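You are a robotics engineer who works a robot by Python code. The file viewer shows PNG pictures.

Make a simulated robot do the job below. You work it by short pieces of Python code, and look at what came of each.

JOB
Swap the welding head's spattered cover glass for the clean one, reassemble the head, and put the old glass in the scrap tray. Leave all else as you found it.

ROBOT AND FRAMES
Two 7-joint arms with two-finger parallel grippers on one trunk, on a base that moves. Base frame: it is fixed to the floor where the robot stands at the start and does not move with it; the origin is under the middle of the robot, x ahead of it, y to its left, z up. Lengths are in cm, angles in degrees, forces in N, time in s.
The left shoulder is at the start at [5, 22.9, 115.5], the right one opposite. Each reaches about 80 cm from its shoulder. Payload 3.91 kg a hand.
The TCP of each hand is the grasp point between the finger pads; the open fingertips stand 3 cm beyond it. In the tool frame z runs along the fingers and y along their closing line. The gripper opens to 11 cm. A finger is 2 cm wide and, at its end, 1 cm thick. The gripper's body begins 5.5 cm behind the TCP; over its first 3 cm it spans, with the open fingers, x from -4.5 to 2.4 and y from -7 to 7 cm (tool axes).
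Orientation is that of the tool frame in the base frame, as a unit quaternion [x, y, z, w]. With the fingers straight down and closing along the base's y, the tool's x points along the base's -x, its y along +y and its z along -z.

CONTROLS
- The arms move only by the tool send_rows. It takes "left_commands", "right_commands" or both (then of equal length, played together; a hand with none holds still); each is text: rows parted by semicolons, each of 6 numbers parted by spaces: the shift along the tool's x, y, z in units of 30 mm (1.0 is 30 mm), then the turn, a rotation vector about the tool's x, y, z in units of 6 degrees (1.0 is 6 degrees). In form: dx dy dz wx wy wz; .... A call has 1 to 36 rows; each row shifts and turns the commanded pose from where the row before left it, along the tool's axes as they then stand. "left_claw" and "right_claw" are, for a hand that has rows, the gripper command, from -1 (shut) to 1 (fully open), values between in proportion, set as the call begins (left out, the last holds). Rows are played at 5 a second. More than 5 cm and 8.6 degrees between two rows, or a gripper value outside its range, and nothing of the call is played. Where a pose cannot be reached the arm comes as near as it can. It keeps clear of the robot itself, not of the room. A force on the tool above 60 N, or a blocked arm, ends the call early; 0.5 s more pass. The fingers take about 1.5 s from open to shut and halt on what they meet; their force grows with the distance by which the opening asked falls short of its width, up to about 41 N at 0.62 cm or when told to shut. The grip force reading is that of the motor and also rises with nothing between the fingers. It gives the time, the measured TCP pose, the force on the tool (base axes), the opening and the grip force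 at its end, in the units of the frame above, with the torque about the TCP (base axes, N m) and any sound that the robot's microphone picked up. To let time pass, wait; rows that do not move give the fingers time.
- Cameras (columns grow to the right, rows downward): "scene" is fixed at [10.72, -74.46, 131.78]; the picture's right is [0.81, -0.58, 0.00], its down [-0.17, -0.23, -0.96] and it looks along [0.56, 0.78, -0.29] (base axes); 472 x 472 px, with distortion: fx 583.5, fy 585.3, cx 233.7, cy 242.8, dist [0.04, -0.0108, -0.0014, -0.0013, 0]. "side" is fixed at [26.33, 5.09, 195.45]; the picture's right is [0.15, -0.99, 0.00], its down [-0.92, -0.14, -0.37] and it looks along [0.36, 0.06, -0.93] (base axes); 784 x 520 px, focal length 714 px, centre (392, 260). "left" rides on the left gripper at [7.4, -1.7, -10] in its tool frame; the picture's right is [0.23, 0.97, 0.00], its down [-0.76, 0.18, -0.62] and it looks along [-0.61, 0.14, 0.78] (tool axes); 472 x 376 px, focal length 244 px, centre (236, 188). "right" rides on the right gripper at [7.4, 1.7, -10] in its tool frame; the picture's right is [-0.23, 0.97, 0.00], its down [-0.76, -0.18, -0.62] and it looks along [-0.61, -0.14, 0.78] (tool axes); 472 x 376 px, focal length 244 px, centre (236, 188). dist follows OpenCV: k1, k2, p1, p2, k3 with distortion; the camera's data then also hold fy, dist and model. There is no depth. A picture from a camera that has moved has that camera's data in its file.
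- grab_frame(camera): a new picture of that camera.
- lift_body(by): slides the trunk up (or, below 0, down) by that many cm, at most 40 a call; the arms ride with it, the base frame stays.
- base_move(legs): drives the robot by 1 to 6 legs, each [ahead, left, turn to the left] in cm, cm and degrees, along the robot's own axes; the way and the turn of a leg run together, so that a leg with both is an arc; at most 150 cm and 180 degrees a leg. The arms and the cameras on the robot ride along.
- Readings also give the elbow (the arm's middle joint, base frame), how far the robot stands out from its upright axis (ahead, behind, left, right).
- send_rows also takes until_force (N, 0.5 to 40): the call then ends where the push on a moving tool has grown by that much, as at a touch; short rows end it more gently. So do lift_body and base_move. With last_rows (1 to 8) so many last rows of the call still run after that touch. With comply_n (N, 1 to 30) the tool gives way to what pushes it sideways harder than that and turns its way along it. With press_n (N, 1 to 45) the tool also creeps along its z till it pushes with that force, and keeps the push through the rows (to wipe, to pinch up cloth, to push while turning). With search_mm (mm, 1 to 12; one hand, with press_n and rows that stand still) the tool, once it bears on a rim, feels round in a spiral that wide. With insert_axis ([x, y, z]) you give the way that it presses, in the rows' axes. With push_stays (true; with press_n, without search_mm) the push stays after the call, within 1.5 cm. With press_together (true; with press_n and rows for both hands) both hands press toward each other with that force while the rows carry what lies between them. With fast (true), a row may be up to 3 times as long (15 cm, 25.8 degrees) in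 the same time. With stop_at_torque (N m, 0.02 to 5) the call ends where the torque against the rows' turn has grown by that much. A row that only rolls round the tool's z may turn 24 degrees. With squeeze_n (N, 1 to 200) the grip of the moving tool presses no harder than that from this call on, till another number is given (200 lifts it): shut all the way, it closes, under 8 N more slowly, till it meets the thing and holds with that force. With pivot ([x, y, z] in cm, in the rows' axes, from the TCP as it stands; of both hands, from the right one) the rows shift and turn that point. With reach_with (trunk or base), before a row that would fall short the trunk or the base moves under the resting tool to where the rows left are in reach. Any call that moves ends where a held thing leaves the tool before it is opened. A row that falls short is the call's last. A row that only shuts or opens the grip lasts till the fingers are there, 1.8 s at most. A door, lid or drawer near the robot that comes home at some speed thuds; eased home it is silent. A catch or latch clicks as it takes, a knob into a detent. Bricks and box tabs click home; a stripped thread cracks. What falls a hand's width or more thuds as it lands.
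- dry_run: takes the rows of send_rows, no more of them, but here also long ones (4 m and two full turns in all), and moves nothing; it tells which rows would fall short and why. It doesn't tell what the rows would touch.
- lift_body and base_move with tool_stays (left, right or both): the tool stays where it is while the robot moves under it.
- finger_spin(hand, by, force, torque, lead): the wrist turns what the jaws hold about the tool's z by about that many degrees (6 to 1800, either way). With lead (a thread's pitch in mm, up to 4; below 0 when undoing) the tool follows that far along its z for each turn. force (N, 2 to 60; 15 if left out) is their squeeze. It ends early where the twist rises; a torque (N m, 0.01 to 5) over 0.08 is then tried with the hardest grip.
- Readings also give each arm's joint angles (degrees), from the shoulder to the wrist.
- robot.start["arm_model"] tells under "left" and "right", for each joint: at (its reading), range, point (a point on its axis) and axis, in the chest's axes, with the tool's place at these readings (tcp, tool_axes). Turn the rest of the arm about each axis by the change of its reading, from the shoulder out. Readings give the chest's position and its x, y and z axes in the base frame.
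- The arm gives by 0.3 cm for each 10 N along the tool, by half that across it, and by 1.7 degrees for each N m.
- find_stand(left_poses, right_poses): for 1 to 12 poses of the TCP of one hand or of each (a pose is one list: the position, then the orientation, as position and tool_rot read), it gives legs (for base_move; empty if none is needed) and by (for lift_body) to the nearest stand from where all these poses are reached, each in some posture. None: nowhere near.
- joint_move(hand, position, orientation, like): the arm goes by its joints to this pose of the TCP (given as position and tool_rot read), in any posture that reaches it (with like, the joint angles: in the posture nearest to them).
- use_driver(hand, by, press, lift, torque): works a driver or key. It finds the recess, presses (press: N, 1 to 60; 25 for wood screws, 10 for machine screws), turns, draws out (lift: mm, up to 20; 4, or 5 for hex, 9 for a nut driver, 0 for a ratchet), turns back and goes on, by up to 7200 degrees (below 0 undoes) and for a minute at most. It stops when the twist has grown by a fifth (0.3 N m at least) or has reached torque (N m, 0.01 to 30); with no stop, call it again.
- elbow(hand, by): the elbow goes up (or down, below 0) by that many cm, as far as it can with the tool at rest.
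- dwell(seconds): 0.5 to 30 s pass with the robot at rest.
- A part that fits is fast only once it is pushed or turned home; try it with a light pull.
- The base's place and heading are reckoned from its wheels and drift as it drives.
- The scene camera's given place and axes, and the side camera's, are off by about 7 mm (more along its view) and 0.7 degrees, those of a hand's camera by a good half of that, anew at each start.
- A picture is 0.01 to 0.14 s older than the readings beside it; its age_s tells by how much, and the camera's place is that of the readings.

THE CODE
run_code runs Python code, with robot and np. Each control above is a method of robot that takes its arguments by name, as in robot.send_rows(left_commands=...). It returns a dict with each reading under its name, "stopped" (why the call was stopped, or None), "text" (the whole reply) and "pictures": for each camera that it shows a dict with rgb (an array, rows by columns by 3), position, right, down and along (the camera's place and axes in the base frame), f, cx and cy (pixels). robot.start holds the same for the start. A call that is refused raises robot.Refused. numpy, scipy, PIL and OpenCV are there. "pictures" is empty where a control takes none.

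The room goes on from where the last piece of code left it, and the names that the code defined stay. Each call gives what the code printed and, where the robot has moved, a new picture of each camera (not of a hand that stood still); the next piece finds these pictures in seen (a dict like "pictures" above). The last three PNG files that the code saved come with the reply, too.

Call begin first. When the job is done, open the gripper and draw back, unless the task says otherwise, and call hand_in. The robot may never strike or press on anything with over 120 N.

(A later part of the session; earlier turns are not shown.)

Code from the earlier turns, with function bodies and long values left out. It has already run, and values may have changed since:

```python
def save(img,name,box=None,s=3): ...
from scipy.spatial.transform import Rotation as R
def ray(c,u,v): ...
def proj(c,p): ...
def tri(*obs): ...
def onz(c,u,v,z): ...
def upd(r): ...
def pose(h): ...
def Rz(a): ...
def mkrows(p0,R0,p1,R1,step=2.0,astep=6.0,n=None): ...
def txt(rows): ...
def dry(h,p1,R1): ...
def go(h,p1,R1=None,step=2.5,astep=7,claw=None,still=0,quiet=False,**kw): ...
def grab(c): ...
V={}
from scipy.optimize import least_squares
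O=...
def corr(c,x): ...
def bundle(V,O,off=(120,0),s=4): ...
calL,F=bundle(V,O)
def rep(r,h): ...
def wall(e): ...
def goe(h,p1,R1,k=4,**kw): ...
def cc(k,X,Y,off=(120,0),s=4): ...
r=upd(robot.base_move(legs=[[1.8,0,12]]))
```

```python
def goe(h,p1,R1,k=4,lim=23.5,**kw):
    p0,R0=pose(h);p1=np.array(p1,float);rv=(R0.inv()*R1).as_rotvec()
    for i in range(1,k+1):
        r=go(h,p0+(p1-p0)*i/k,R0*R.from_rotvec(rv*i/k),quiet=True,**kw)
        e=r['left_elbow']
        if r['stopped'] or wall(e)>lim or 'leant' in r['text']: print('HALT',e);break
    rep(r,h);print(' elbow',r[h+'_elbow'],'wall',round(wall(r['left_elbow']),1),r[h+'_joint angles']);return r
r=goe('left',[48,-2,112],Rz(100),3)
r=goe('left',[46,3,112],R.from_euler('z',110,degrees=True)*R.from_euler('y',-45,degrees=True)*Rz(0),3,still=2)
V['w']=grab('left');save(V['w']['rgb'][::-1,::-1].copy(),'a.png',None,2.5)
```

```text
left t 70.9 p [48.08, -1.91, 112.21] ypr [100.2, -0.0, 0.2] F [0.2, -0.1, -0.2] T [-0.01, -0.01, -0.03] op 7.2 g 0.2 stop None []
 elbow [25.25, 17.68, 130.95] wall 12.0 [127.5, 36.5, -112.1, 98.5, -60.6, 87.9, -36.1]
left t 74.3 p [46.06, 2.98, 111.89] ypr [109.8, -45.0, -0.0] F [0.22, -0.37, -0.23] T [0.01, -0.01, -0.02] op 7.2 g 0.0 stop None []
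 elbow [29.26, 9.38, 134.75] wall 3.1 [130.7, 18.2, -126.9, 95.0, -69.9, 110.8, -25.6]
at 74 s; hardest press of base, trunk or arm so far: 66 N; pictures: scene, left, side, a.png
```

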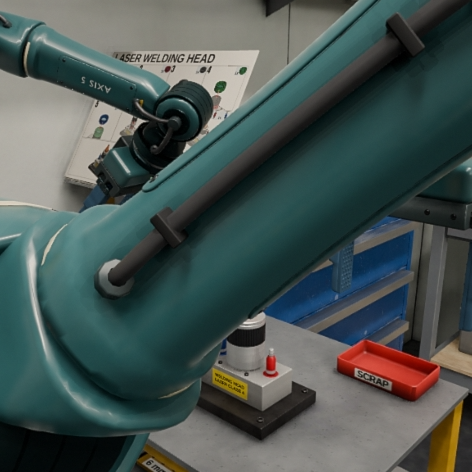

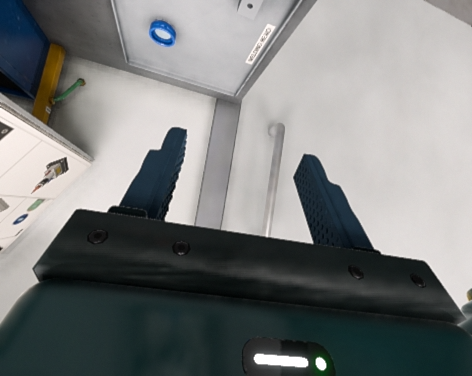

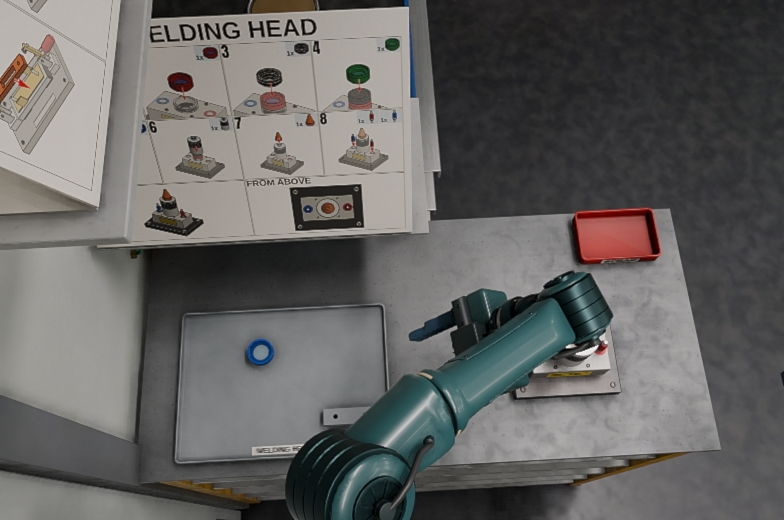

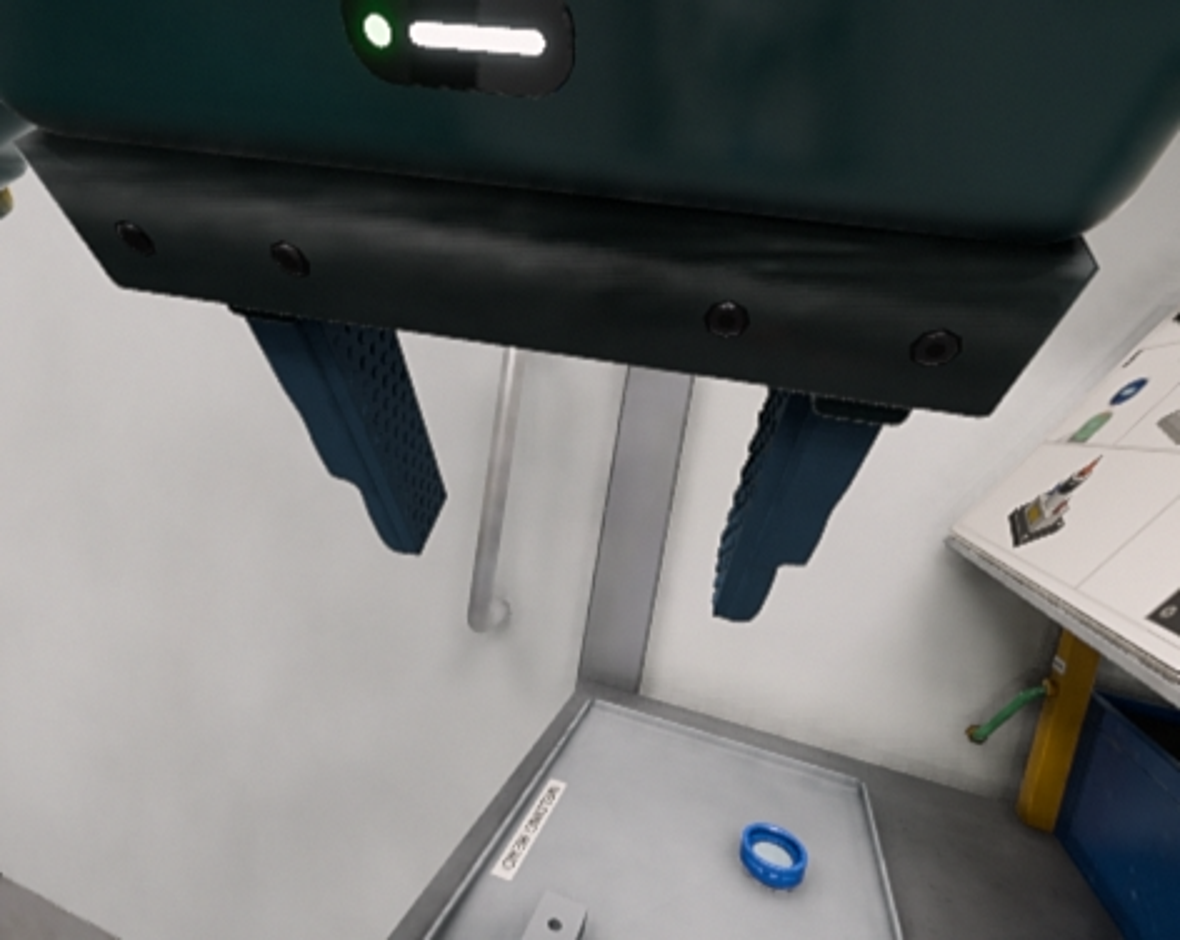

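```python
r=goe('left',[52,-10,113],Rz(110),3)
r=goe('left',[54.5,-16.5,110.5],Rz(192),3,still=3,claw=1)
W={}
W['c']=grab('left');save(W['c']['rgb'],'a.png',(120,0,360,240),4)
r=goe('left',[54.5,-16,109],Rz(102),3,still=3)
W['b']=grab('left');save(W['b']['rgb'],'b.png',(120,0,360,240),4)
r=goe('left',[55,-16,110],Rz(12),3,still=3)
W['a']=grab('left');save(W['a']['rgb'],'c.png',(120,0,360,240),4)
for k in 'cba':
    print(k,{n:((proj(corr(W[k],calL),F[n])-[120,0])*4).round().tolist() for n in F})
```

```text
left t 77.4 p [52.15, -10.17, 113.23] ypr [110.2, -0.3, 0.1] F [0.7, -0.3, -0.1] T [0.02, 0.01, -0.01] op 7.2 g 0.0 stop None []
 elbow [30.21, 10.27, 132.4] wall 3.8 [125.0, 20.3, -109.6, 85.2, -57.1, 87.8, -23.4]
left t 81.8 p [54.52, -16.56, 110.48] ypr [-167.7, 0.2, 0.3] F [-0.4, -0.05, 0.02] T [0.0, 0.03, -0.03] op 10.99 g 0.1 stop None []
 elbow [32.22, 2.76, 134.65] wall -4.0 [128.8, 5.5, -121.9, 77.4, -45.1, 77.1, 55.7]
left t 86.9 p [54.42, -15.99, 109.02] ypr [102.0, -0.5, -0.1] F [0.16, 0.04, -0.06] T [0.0, 0.02, 0.0] op 10.99 g 0.1 stop None []
 elbow [33.82, 5.89, 130.6] wall -1.3 [118.9, 10.1, -109.3, 78.9, -59.6, 83.8, -27.8]
left t 92.0 p [55.02, -16.06, 110.07] ypr [11.8, 0.3, 0.3] F [-0.09, -0.15, -0.01] T [0.02, -0.01, 0.0] op 10.99 g 0.2 stop None []
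 elbow [35.1, 6.16, 127.36] wall -1.3 [112.4, 10.9, -98.5, 76.0, -67.5, 91.8, -116.4]
c {'BP': [315.0, 277.0], 'N': [507.0, 442.0], 'RP': [665.0, 363.0], 'pFL': [284.0, -2.0], 'pFR': [757.0, 138.0], 'pNL': [248.0, 360.0], 'pNR': [641.0, 453.0], 'sFL': [422.0, 162.0], 'sFR': [602.0, 210.0], 'sNL': [389.0, 350.0], 'sNR': [548.0, 392.0]}
b {'BP': [405.0, 515.0], 'N': [430.0, 486.0], 'RP': [485.0, 126.0], 'pFL': [259.0, 453.0], 'pFR': [317.0, -73.0], 'pNL': [539.0, 514.0], 'pNR': [682.0, 41.0], 'sFL': [335.0, 377.0], 'sFR': [365.0, 178.0], 'sNL': [506.0, 410.0], 'sNR': [557.0, 229.0]}
a {'BP': [622.0, 435.0], 'N': [456.0, 538.0], 'RP': [282.0, 356.0], 'pFL': [614.0, 506.0], 'pFR': [228.0, 416.0], 'pNL': [717.0, 207.0], 'pNR': [257.0, 82.0], 'sFL': [517.0, 460.0], 'sFR': [359.0, 422.0], 'sNL': [561.0, 287.0], 'sNR': [389.0, 242.0]}
at 92 s; hardest press of base, trunk or arm so far: 66 N; pictures: scene, left, side, a.png, b.png, c.png
```

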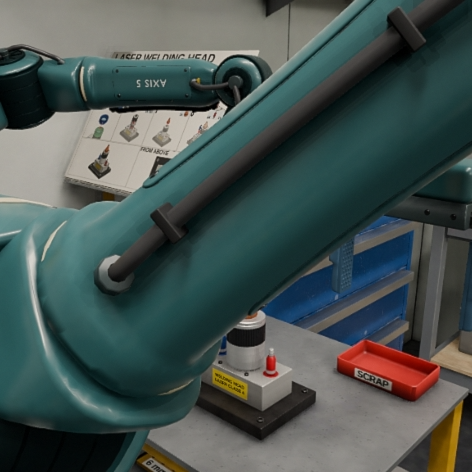

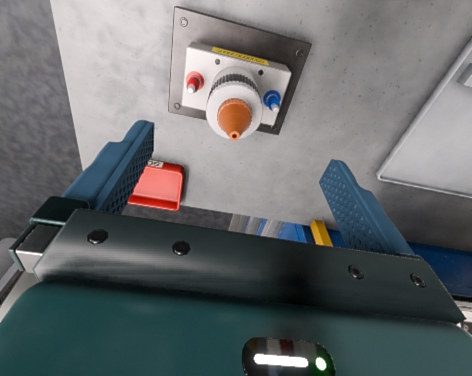

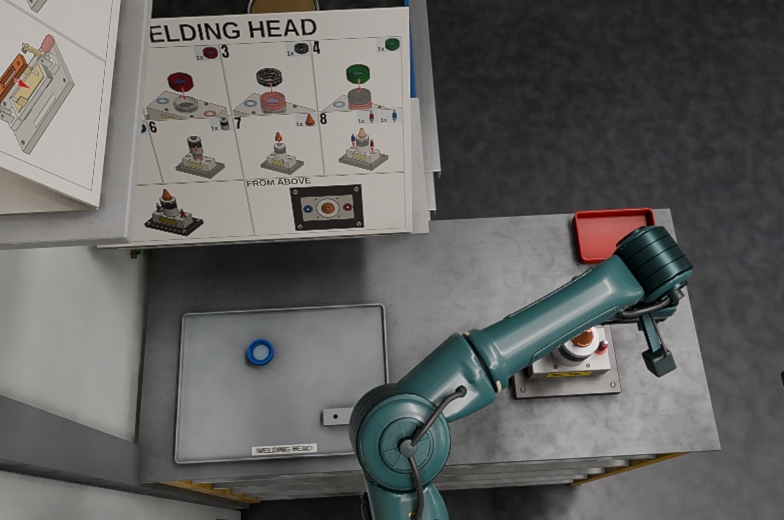

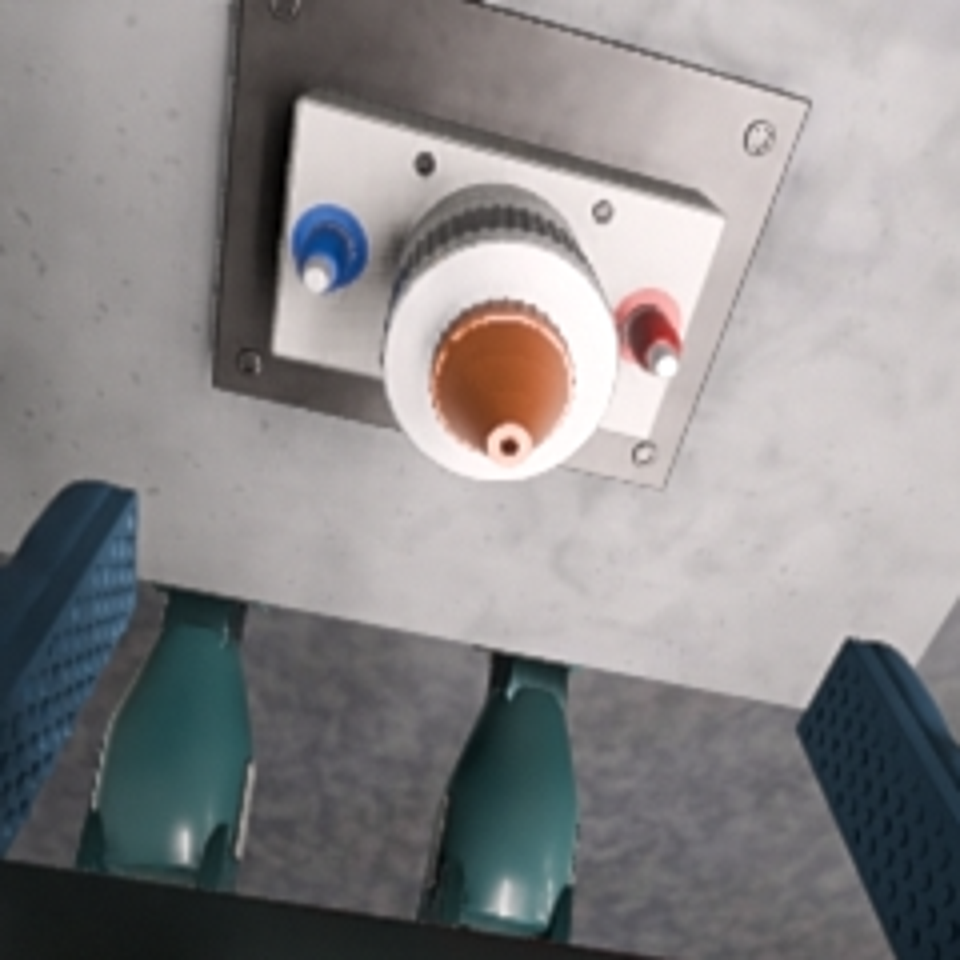

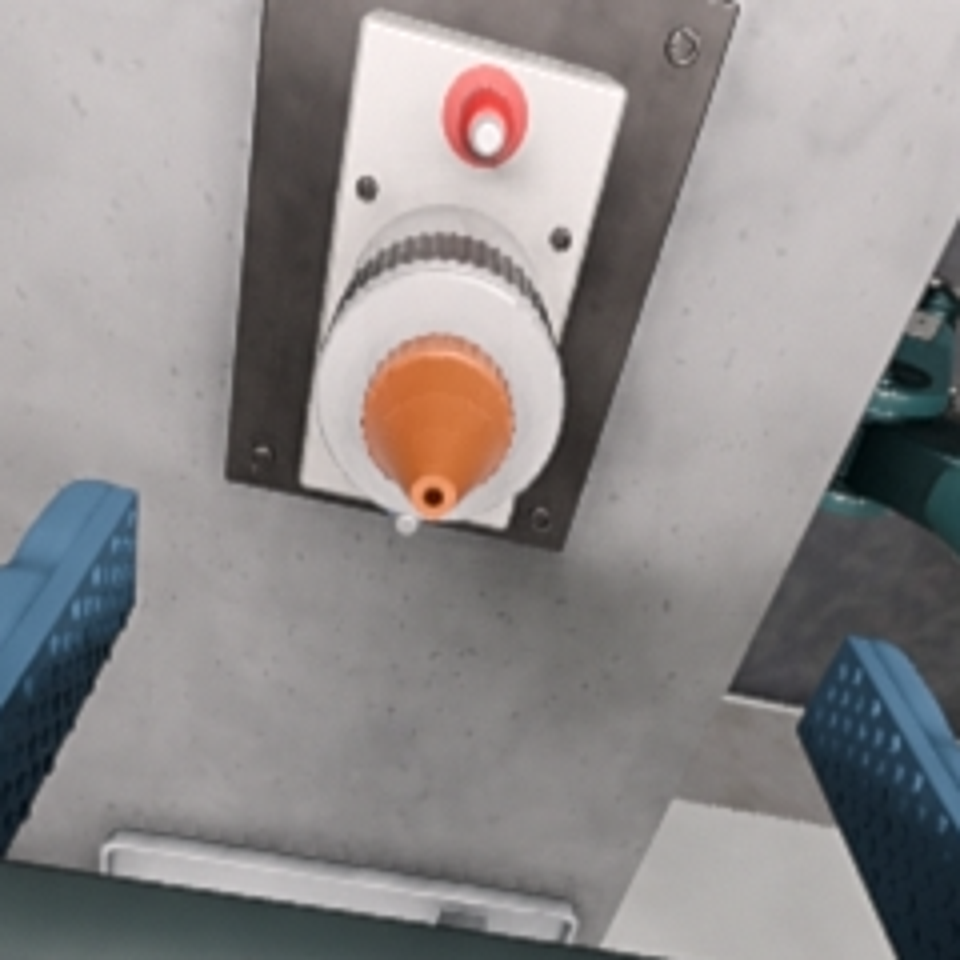

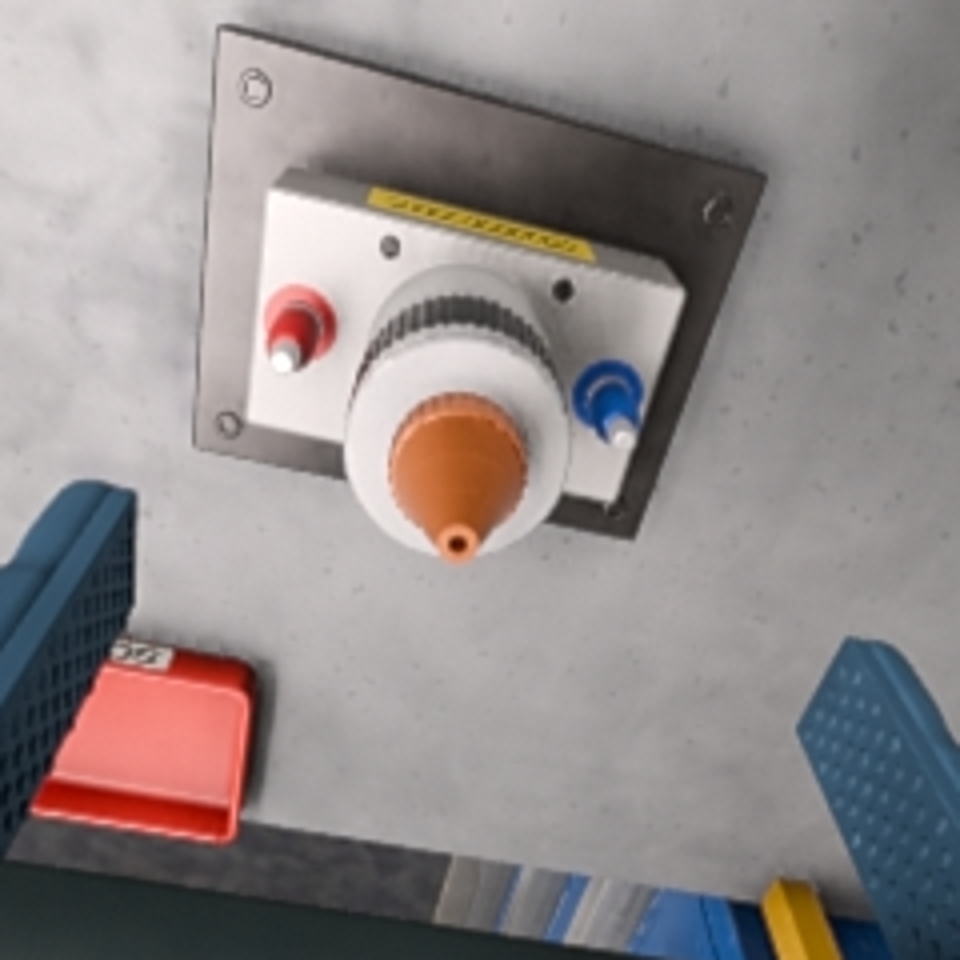

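```python
V.update({'c2':W['c'],'b2':W['b'],'a2':W['a']})
O.update({'c2':dict(N=(509,445),BP=(318,278),RP=(664,365),sFL=(425,163),sFR=(602,211),pFR=(758,137),pNL=(250,362),pNR=(643,453)),
'b2':dict(N=(433,496),RP=(486,137),BP=(406,523),sFR=(367,187),sNR=(560,239),pNR=(682,47),pFL=(261,457),pNL=(541,519)),
'a2':dict(N=(457,542),RP=(285,361),BP=(622,438),sNR=(390,246),sNL=(563,290),pNR=(255,88),pNL=(717,210),pFR=(228,424))})
calL,F=bundle(V,O)
_,F2=bundle(V,{k:O[k] for k in ('a2','b2','c2')})
r=goe('left',[46,5,110],Rz(12),2)
r=goe('right',[55.75,-16.4,110],Rz(12),2,still=3)
U={}
U['a']=grab('right');save(U['a']['rgb'],'a.png',(120,0,360,240),4)
r=goe('right',[55.75,-16.4,110],Rz(-78),2,still=3)
U['b']=grab('right');save(U['b']['rgb'],'b.png',(120,0,360,240),4)
```

```text
cal [-0.574 -0.404 -0.66  -0.688  0.411 -0.245] rms px 0.558522016954395
BP [ 54.82 -12.03  95.45] [ 54.67 -12.26  96.45]
N [ 55.81 -16.36 103.26] [ 55.56 -16.36 104.06]
RP [ 56.76 -20.71  95.42] [ 56.5  -20.47  96.41]
pFL [58.9  -8.78 88.6 ] [58.51 -9.14 89.66]
pFR [ 61.85 -21.9   88.54] [ 61.48 -21.7   89.63]
pNL [ 49.68 -10.85  88.58] [ 49.79 -11.08  89.68]
pNR [ 52.58 -23.87  88.57] [ 52.54 -23.52  89.63]
sFL [ 57.68 -13.48  92.23] [ 57.56 -13.77  93.12]
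sFR [ 58.7  -18.16  92.13] [ 58.39 -18.36  93.39]
sNL [ 52.95 -14.53  91.82] [ 52.88 -14.21  93.03]
sNR [ 53.89 -19.2   92.13] [ 53.67 -18.87  93.17]
Traceback (most recent call last):
  File "code20", line 7, in <module>
    _,F2=bundle(V,{k:O[k] for k in ('a2','b2','c2')})
         ~~~~~~^^^^^^^^^^^^^^^^^^^^^^^^^^^^^^^^^^^^^^
  File "code12", line 14, in bundle
    X0=np.array([tri(*[(V[k],O[k][n][0]/s+off[0],O[k][n][1]/s+off[1]) for k in O if n in O[k]])[0] for n in names])
                 ~~~^^^^^^^^^^^^^^^^^^^^^^^^^^^^^^^^^^^^^^^^^^^^^^^^^^^^^^^^^^^^^^^^^^^^^^^^^^^
  File "code2", line 23, in tri
    p=np.linalg.solve(A,b)
numpy.linalg.LinAlgError: Singular matrix
at 92 s; hardest press of base, trunk or arm so far: 66 N; pictures: none, as the robot has not moved
```

```python
def toolcam(h):
    c=robot.start['pictures'][h];p=np.array(robot.start[h+'_position']);Rt=R.from_quat(robot.start[h+'_tool_rot'])
    s=-1 if h=='left' else 1
    al=np.array([-0.6065,-0.141*s,0.7825]);al/=np.linalg.norm(al)
    ri=np.array([-0.2268*s,0.9739,0]);ri-=al*(ri@al);ri/=np.linalg.norm(ri)
    d=dict(c);d.update(position=np.array([7.4,1.7*s,-10]),right=ri,along=al,down=np.cross(al,ri));return d
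TC={h:toolcam(h) for h in ('left','right')}
for X in [(1,-5.5,3),(-1,-5.5,3),(1,5.5,3),(-1,5.5,3)]:
    print(X,proj(TC['left'],X).round(1),proj(corr(TC['left'],calL),X).round(1))
save(W['b']['rgb'],'a.png',(110,100,190,180),10)
save(W['b']['rgb'],'b.png',(300,140,380,220),10)
save(V['t']['rgb'],'c.png',(0,40,320,240),4)
```

```text
(1, -5.5, 3) [143.1 117.8] [155.4 124.4]
(-1, -5.5, 3) [143.3 148.8] [154.4 153.5]
(1, 5.5, 3) [326.  156.6] [329.4 161.7]
(-1, 5.5, 3) [312.5 181.8] [315.9 185.3]
at 92 s; hardest press of base, trunk or arm so far: 66 N; pictures: a.png, b.png, c.png
```

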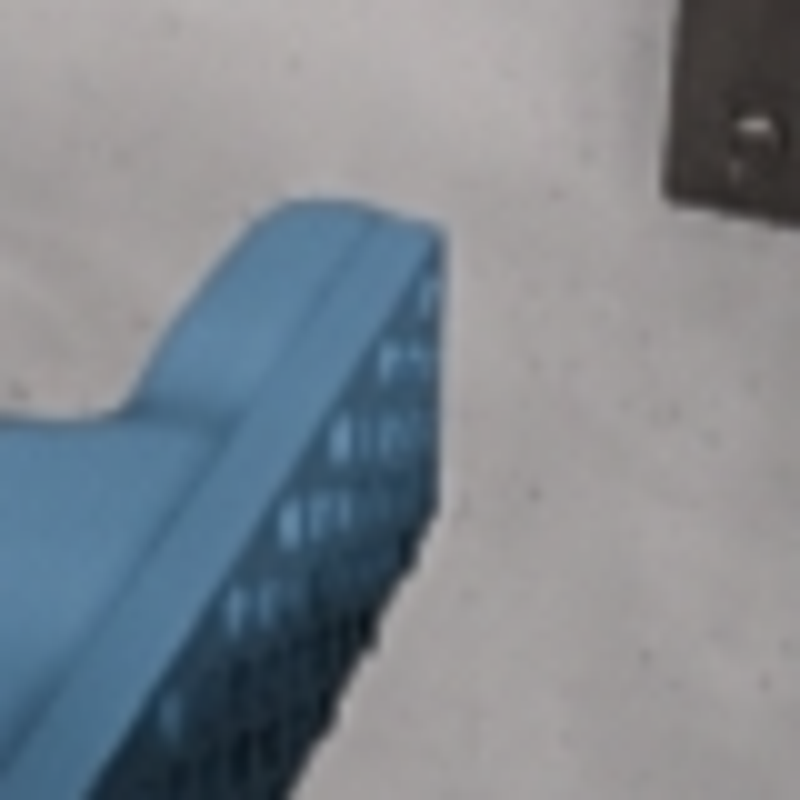

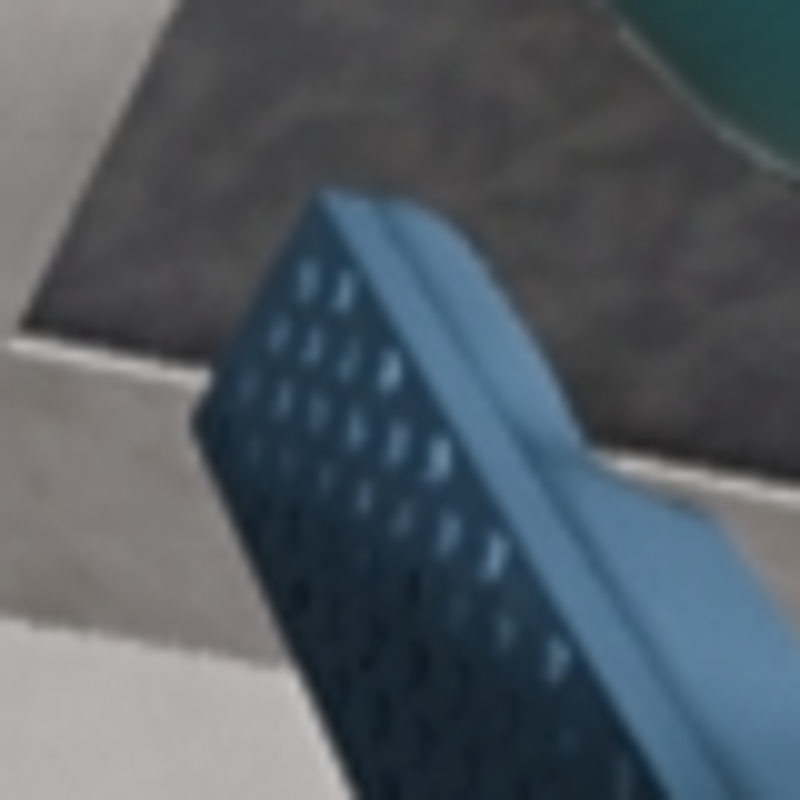

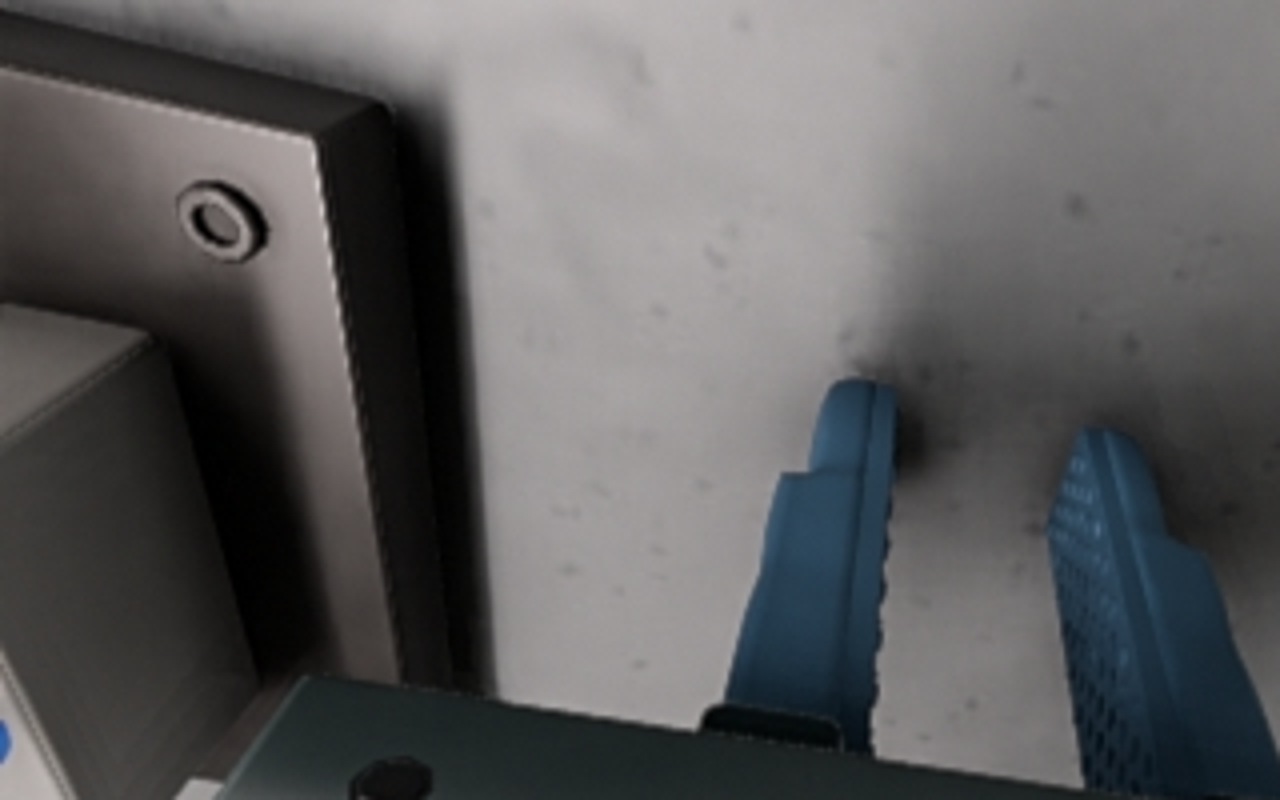

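```python
O['t']=dict(pNL=((219/4-120)*4,(221/4+40)*4))
FT={'left':[((1,-5.5,3),(154.5,122.7)),((-1,-5.5,3),(154,151)),((1,5.5,3),(332.2,158.6)),((-1,5.5,3),(319.2,182)),((1,-1.375,3),(224,136.5)),((1,1.375,3),(270.5,146.5)),((-1,1.375,3),(262,171))]}
def bundle2(V,O,F0,h='left',off=(120,0),s=4):
    names=sorted(F0);ks=list(O)
    def res(x):
        X=x[6:6+3*len(names)].reshape(-1,3);D=x[6+3*len(names):].reshape(-1,6);e=[]
        for j,k in enumerate(ks):
            c=corr(V[k],x[:6]+D[j])
            for n,uv in O[k].items(): e+=list((proj(c,X[names.index(n)])-(np.array(uv)/s+off))/0.4)
        for Xf,uv in FT[h]: e+=list((proj(corr(TC[h],x[:6]),Xf)-uv)/0.8)
        return np.r_[e,x[:3]/0.3,x[3:6]/0.35,(D/[.06,.06,.06,.15,.15,.15]).ravel()]
    so=least_squares(res,np.r_[np.zeros(6),np.array([F0[n] for n in names]).ravel(),np.zeros(6*len(ks))])
    print('cal',so.x[:6].round(3),'rms',np.sqrt(np.mean(so.fun**2)))
    print([ (proj(corr(TC[h],so.x[:6]),Xf)-uv).round(1).tolist() for Xf,uv in FT[h]])
    F={n:so.x[6+3*i:9+3*i] for i,n in enumerate(names)}
    for n in names:print(n,F[n].round(2))
    return so.x[:6],F
calL,F=bundle2(V,O,F)
r=goe('left',[46,5,110],Rz(12),2)
r=goe('right',[55.78,-16.4,110],Rz(12),2,still=3)
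U={}
U['a']=grab('right');save(U['a']['rgb'],'a.png',(120,0,360,240),4)
r=goe('right',[55.78,-16.4,110],Rz(-78),2,still=3)
U['b']=grab('right');save(U['b']['rgb'],'b.png',(120,0,360,240),4)
```

```text
cal [-0.427 -0.058 -0.43   0.142 -0.36   0.495] rms 0.5558427699182045
[[0.1, -0.2], [0.2, 1.3], [-0.5, -0.5], [-0.8, 0.7], [1.3, 0.2], [-1.1, -0.9], [-1.6, 0.9]]
BP [ 54.91 -12.03  95.4 ]
N [ 55.79 -16.36 103.46]
RP [ 56.68 -20.71  95.39]
pFL [59.14 -8.8  88.09]
pFR [ 61.83 -22.05  88.12]
pNL [ 49.77 -10.68  88.1 ]
pNR [ 52.48 -23.93  88.07]
sFL [ 57.76 -13.53  91.93]
sFR [ 58.7  -18.21  91.9 ]
sNL [ 52.92 -14.5   91.95]
sNR [ 53.85 -19.17  91.96]
left t 94.9 p [45.96, 5.06, 109.99] ypr [12.4, 0.0, -0.1] F [0.2, 0.7, 0.3] T [-0.01, -0.01, 0.05] op 10.99 g 0.1 stop None []
 elbow [21.8, 22.59, 124.93] wall 17.6 [117.1, 50.5, -100.5, 102.9, -70.9, 96.5, -127.7]
right t 97.4 p [53.83, -29.83, 111.75] ypr [12.0, -0.0, 0.1] F [-0.3, 0.5, 0.3] T [0.02, -0.02, 0.0] op 11.0 g 0.0 stop None ['right hand out of reach, approached as far as the arm can: row 1 (row 1: joint 1, 2 at its end (1 is at the shoulder); short by 1.9 cm and 0.0 degrees)']
 elbow [44.56, -58.35, 126.97] wall 17.5 [-64.9, 146.6, 84.6, 96.8, -68.2, 95.9, -116.4]
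right t 98.2 p [53.8, -29.72, 111.72] ypr [9.4, 0.0, 0.0] F [-0.7, 0.2, 0.2] T [0.02, 0.01, 0.01] op 11.0 g 0.2 stop None ['right hand out of reach, approached as far as the arm can: row 1 (row 1: joint 1, 2 at its end (1 is at the shoulder); short by 1.0 cm and 6.0 degrees)']
 elbow [44.66, -58.2, 126.58] wall 17.4 [-65.8, 146.9, 86.1, 96.5, -68.8, 97.0, -113.5]
at 98 s; hardest press of base, trunk or arm so far: 66 N; pictures: scene, right, left, side, a.png, b.png
```

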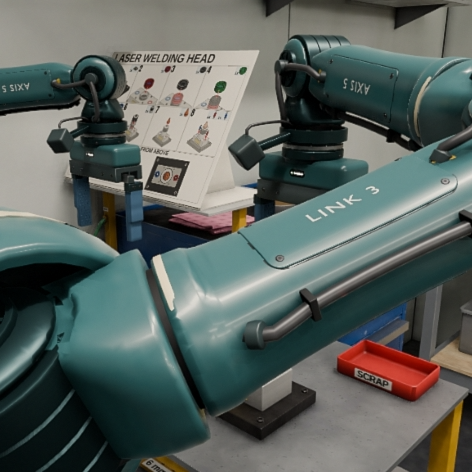

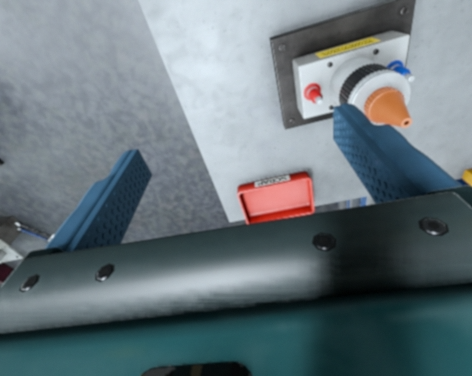

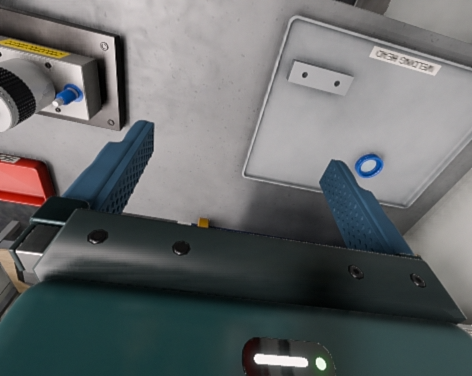

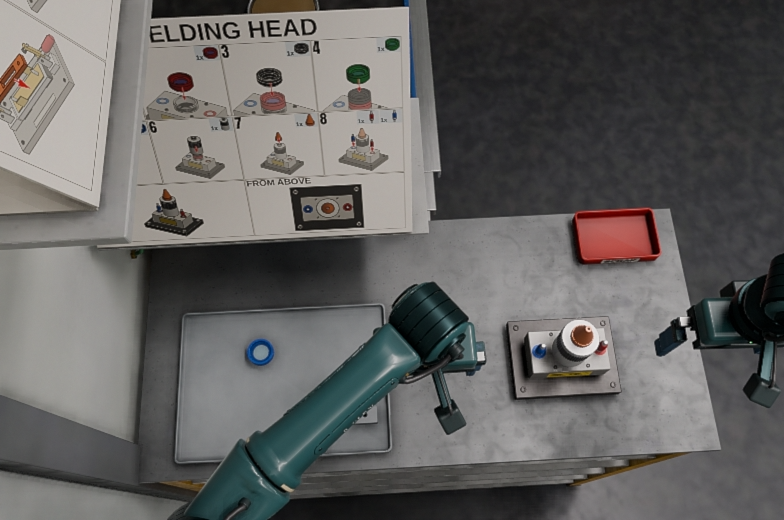

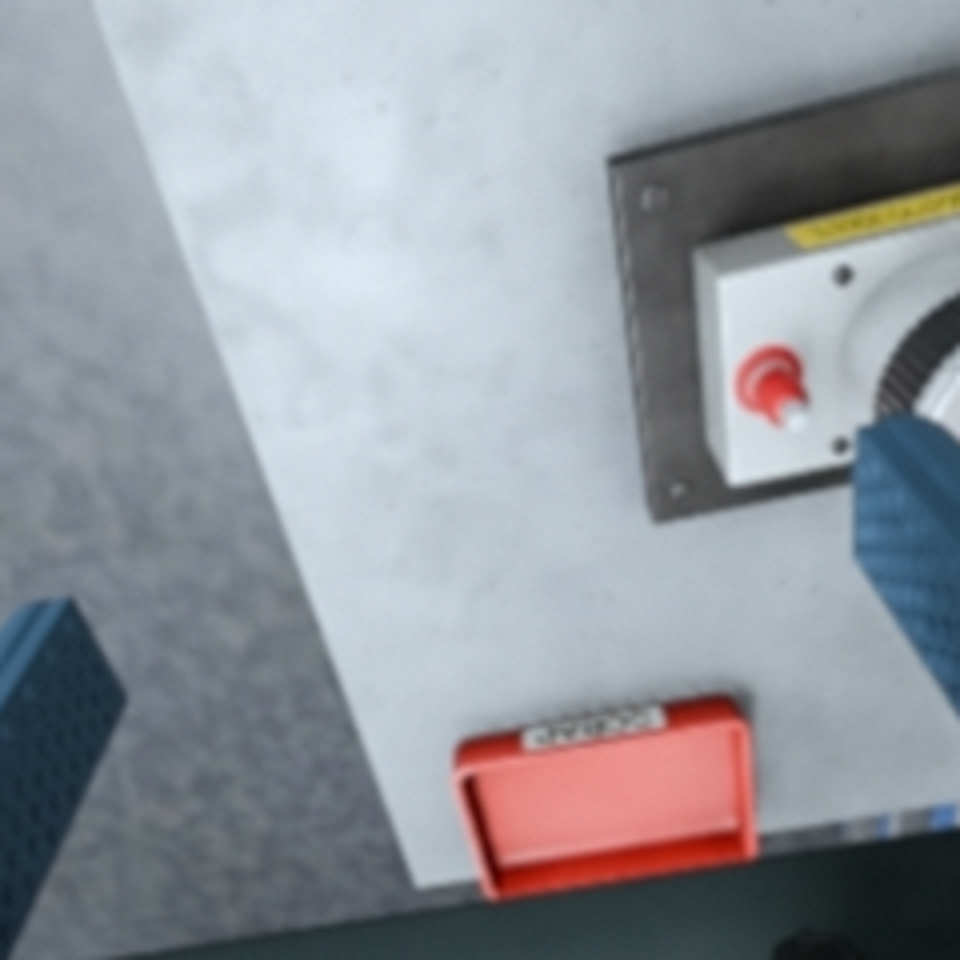

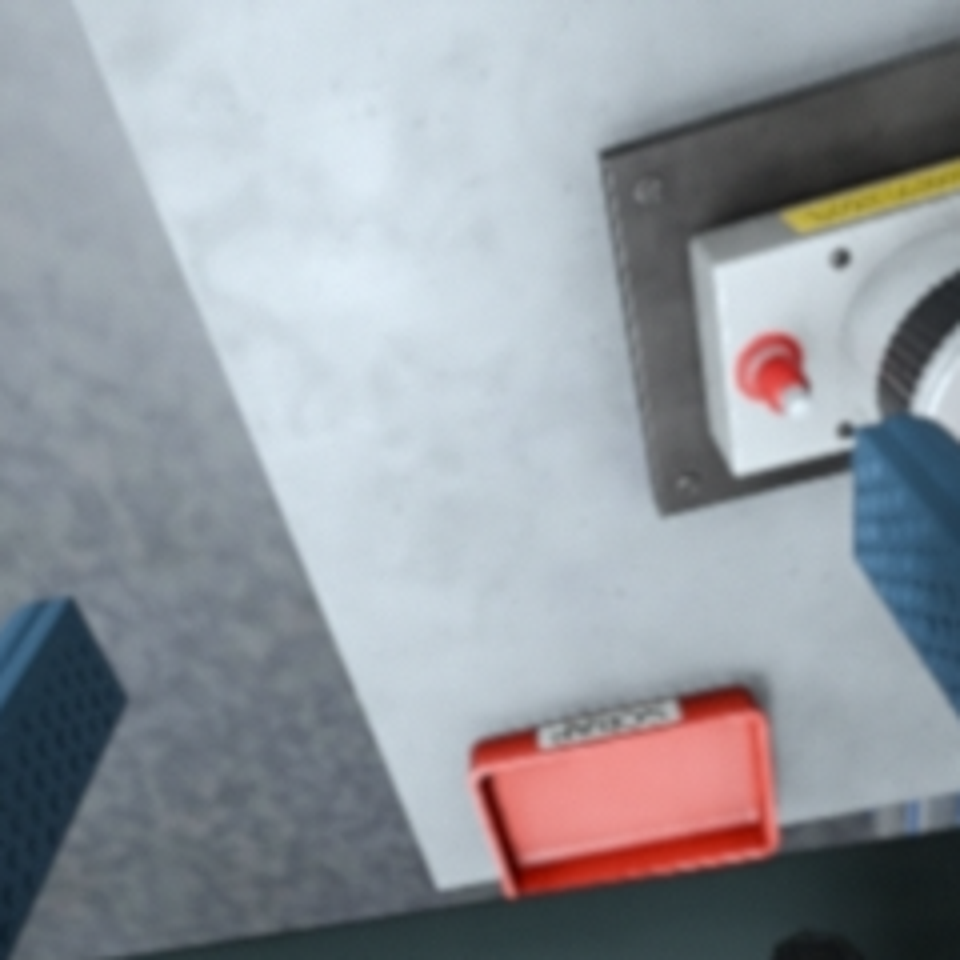

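```python
r=goe('right',[42,-58,116],Rz(12),2)
try:
    r=upd(robot.joint_move(hand='right',position=[46,-55,116],orientation=Rz(12).as_quat().tolist(),like=[120,55,-95,105,-65,100,-120]))
    rep(r,'right');print(r['right_joint angles'],r['right_elbow'])
except robot.Refused as e: print('refused',e)
```

```text
right t 102.0 p [42.02, -57.98, 116.16] ypr [11.9, 0.1, -0.2] F [0.0, 0.7, 0.4] T [0.01, 0.0, -0.02] op 11.0 g 0.1 stop None []
 elbow [24.62, -78.0, 121.37] wall 17.8 [10.3, 99.4, 27.3, 122.0, -59.7, 115.5, -139.4]
right t 106.9 p [45.9, -54.91, 116.08] ypr [11.9, -0.1, -0.0] F [0.2, 0.1, -0.5] T [-0.01, -0.01, 0.02] op 11.0 g 0.1 stop None []
[142.7, 77.3, -108.2, 117.2, -63.7, 114.1, -136.3] [29.39, -76.33, 121.99]
at 107 s; hardest press of base, trunk or arm so far: 66 N; pictures: scene, right, side
```

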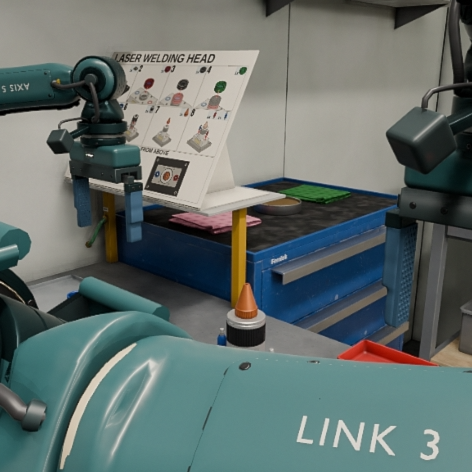

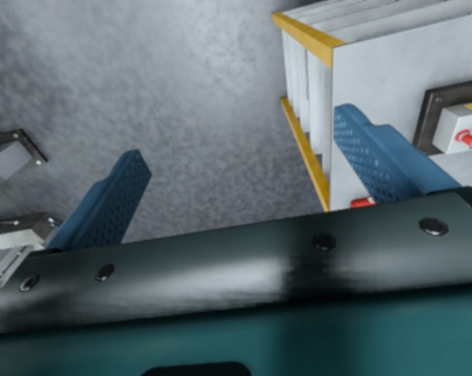

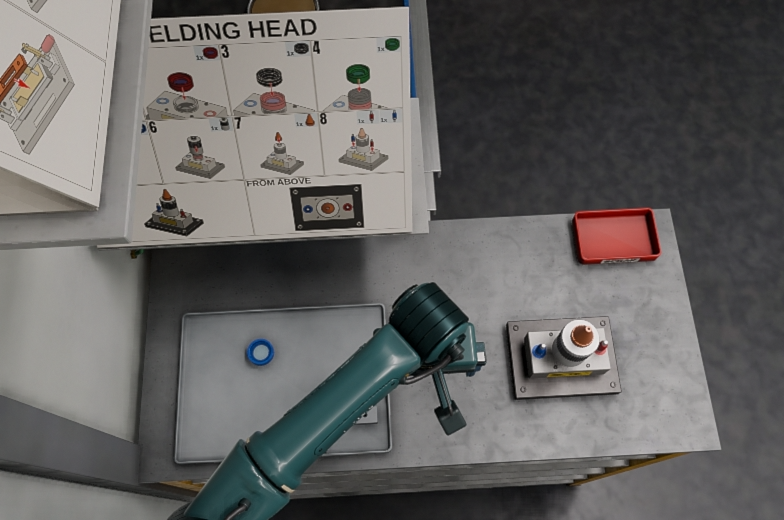

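```python
r=goe('left',[52,2,110],Rz(147),3)
r=goe('left',[52,2,110],Rz(281),3)
RV=R.from_euler('z',282,degrees=True)*R.from_euler('y',-40,degrees=True)*Rz(0)
r=goe('left',[52.4,-1,96],RV,3,still=2)
r=goe('right',[55.79,-16.38,110],Rz(12),3,still=3)
U={}
U['a']=grab('right');save(U['a']['rgb'],'a.png',(120,0,360,240),4)
L0=grab('left');save(L0['rgb'][::-1,::-1].copy(),'b.png',(110,136,350,376),4)
```

```text
left t 112.4 p [52.06, 2.15, 110.02] ypr [147.3, 0.2, 0.2] F [-0.2, 0.3, -0.3] T [0.02, 0.01, 0.02] op 10.99 g 0.0 stop None []
 elbow [26.18, 17.7, 128.81] wall 11.9 [122.9, 36.3, -113.3, 88.7, -63.9, 88.2, 1.9]
left t 117.5 p [51.89, 1.99, 109.97] ypr [-78.9, -0.2, -0.0] F [0.1, 0.0, 0.1] T [0.0, -0.03, -0.02] op 10.99 g 0.1 stop None []
 elbow [25.56, 16.01, 132.04] wall 10.3 [130.3, 32.9, -125.0, 89.0, -56.5, 81.9, 132.3]
left t 120.9 p [52.52, -1.1, 95.85] ypr [-77.8, -40.2, -0.1] F [-0.33, -0.08, -0.22] T [-0.03, -0.02, -0.01] op 10.99 g 0.1 stop None []
 elbow [23.86, 23.03, 118.92] wall 17.6 [101.6, 50.2, -115.7, 93.7, -44.7, 51.1, 112.0]
right t 126.5 p [55.6, -16.26, 110.07] ypr [11.9, 0.0, 0.0] F [0.17, 0.59, 0.16] T [0.01, -0.01, 0.03] op 11.0 g 0.1 stop None []
 elbow [44.97, -44.41, 129.2] wall 17.6 [117.3, 7.3, -105.8, 72.6, -60.7, 87.6, -119.2]
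at 127 s; hardest press of base, trunk or arm so far: 66 N; pictures: scene, right, left, side, a.png, b.png
```

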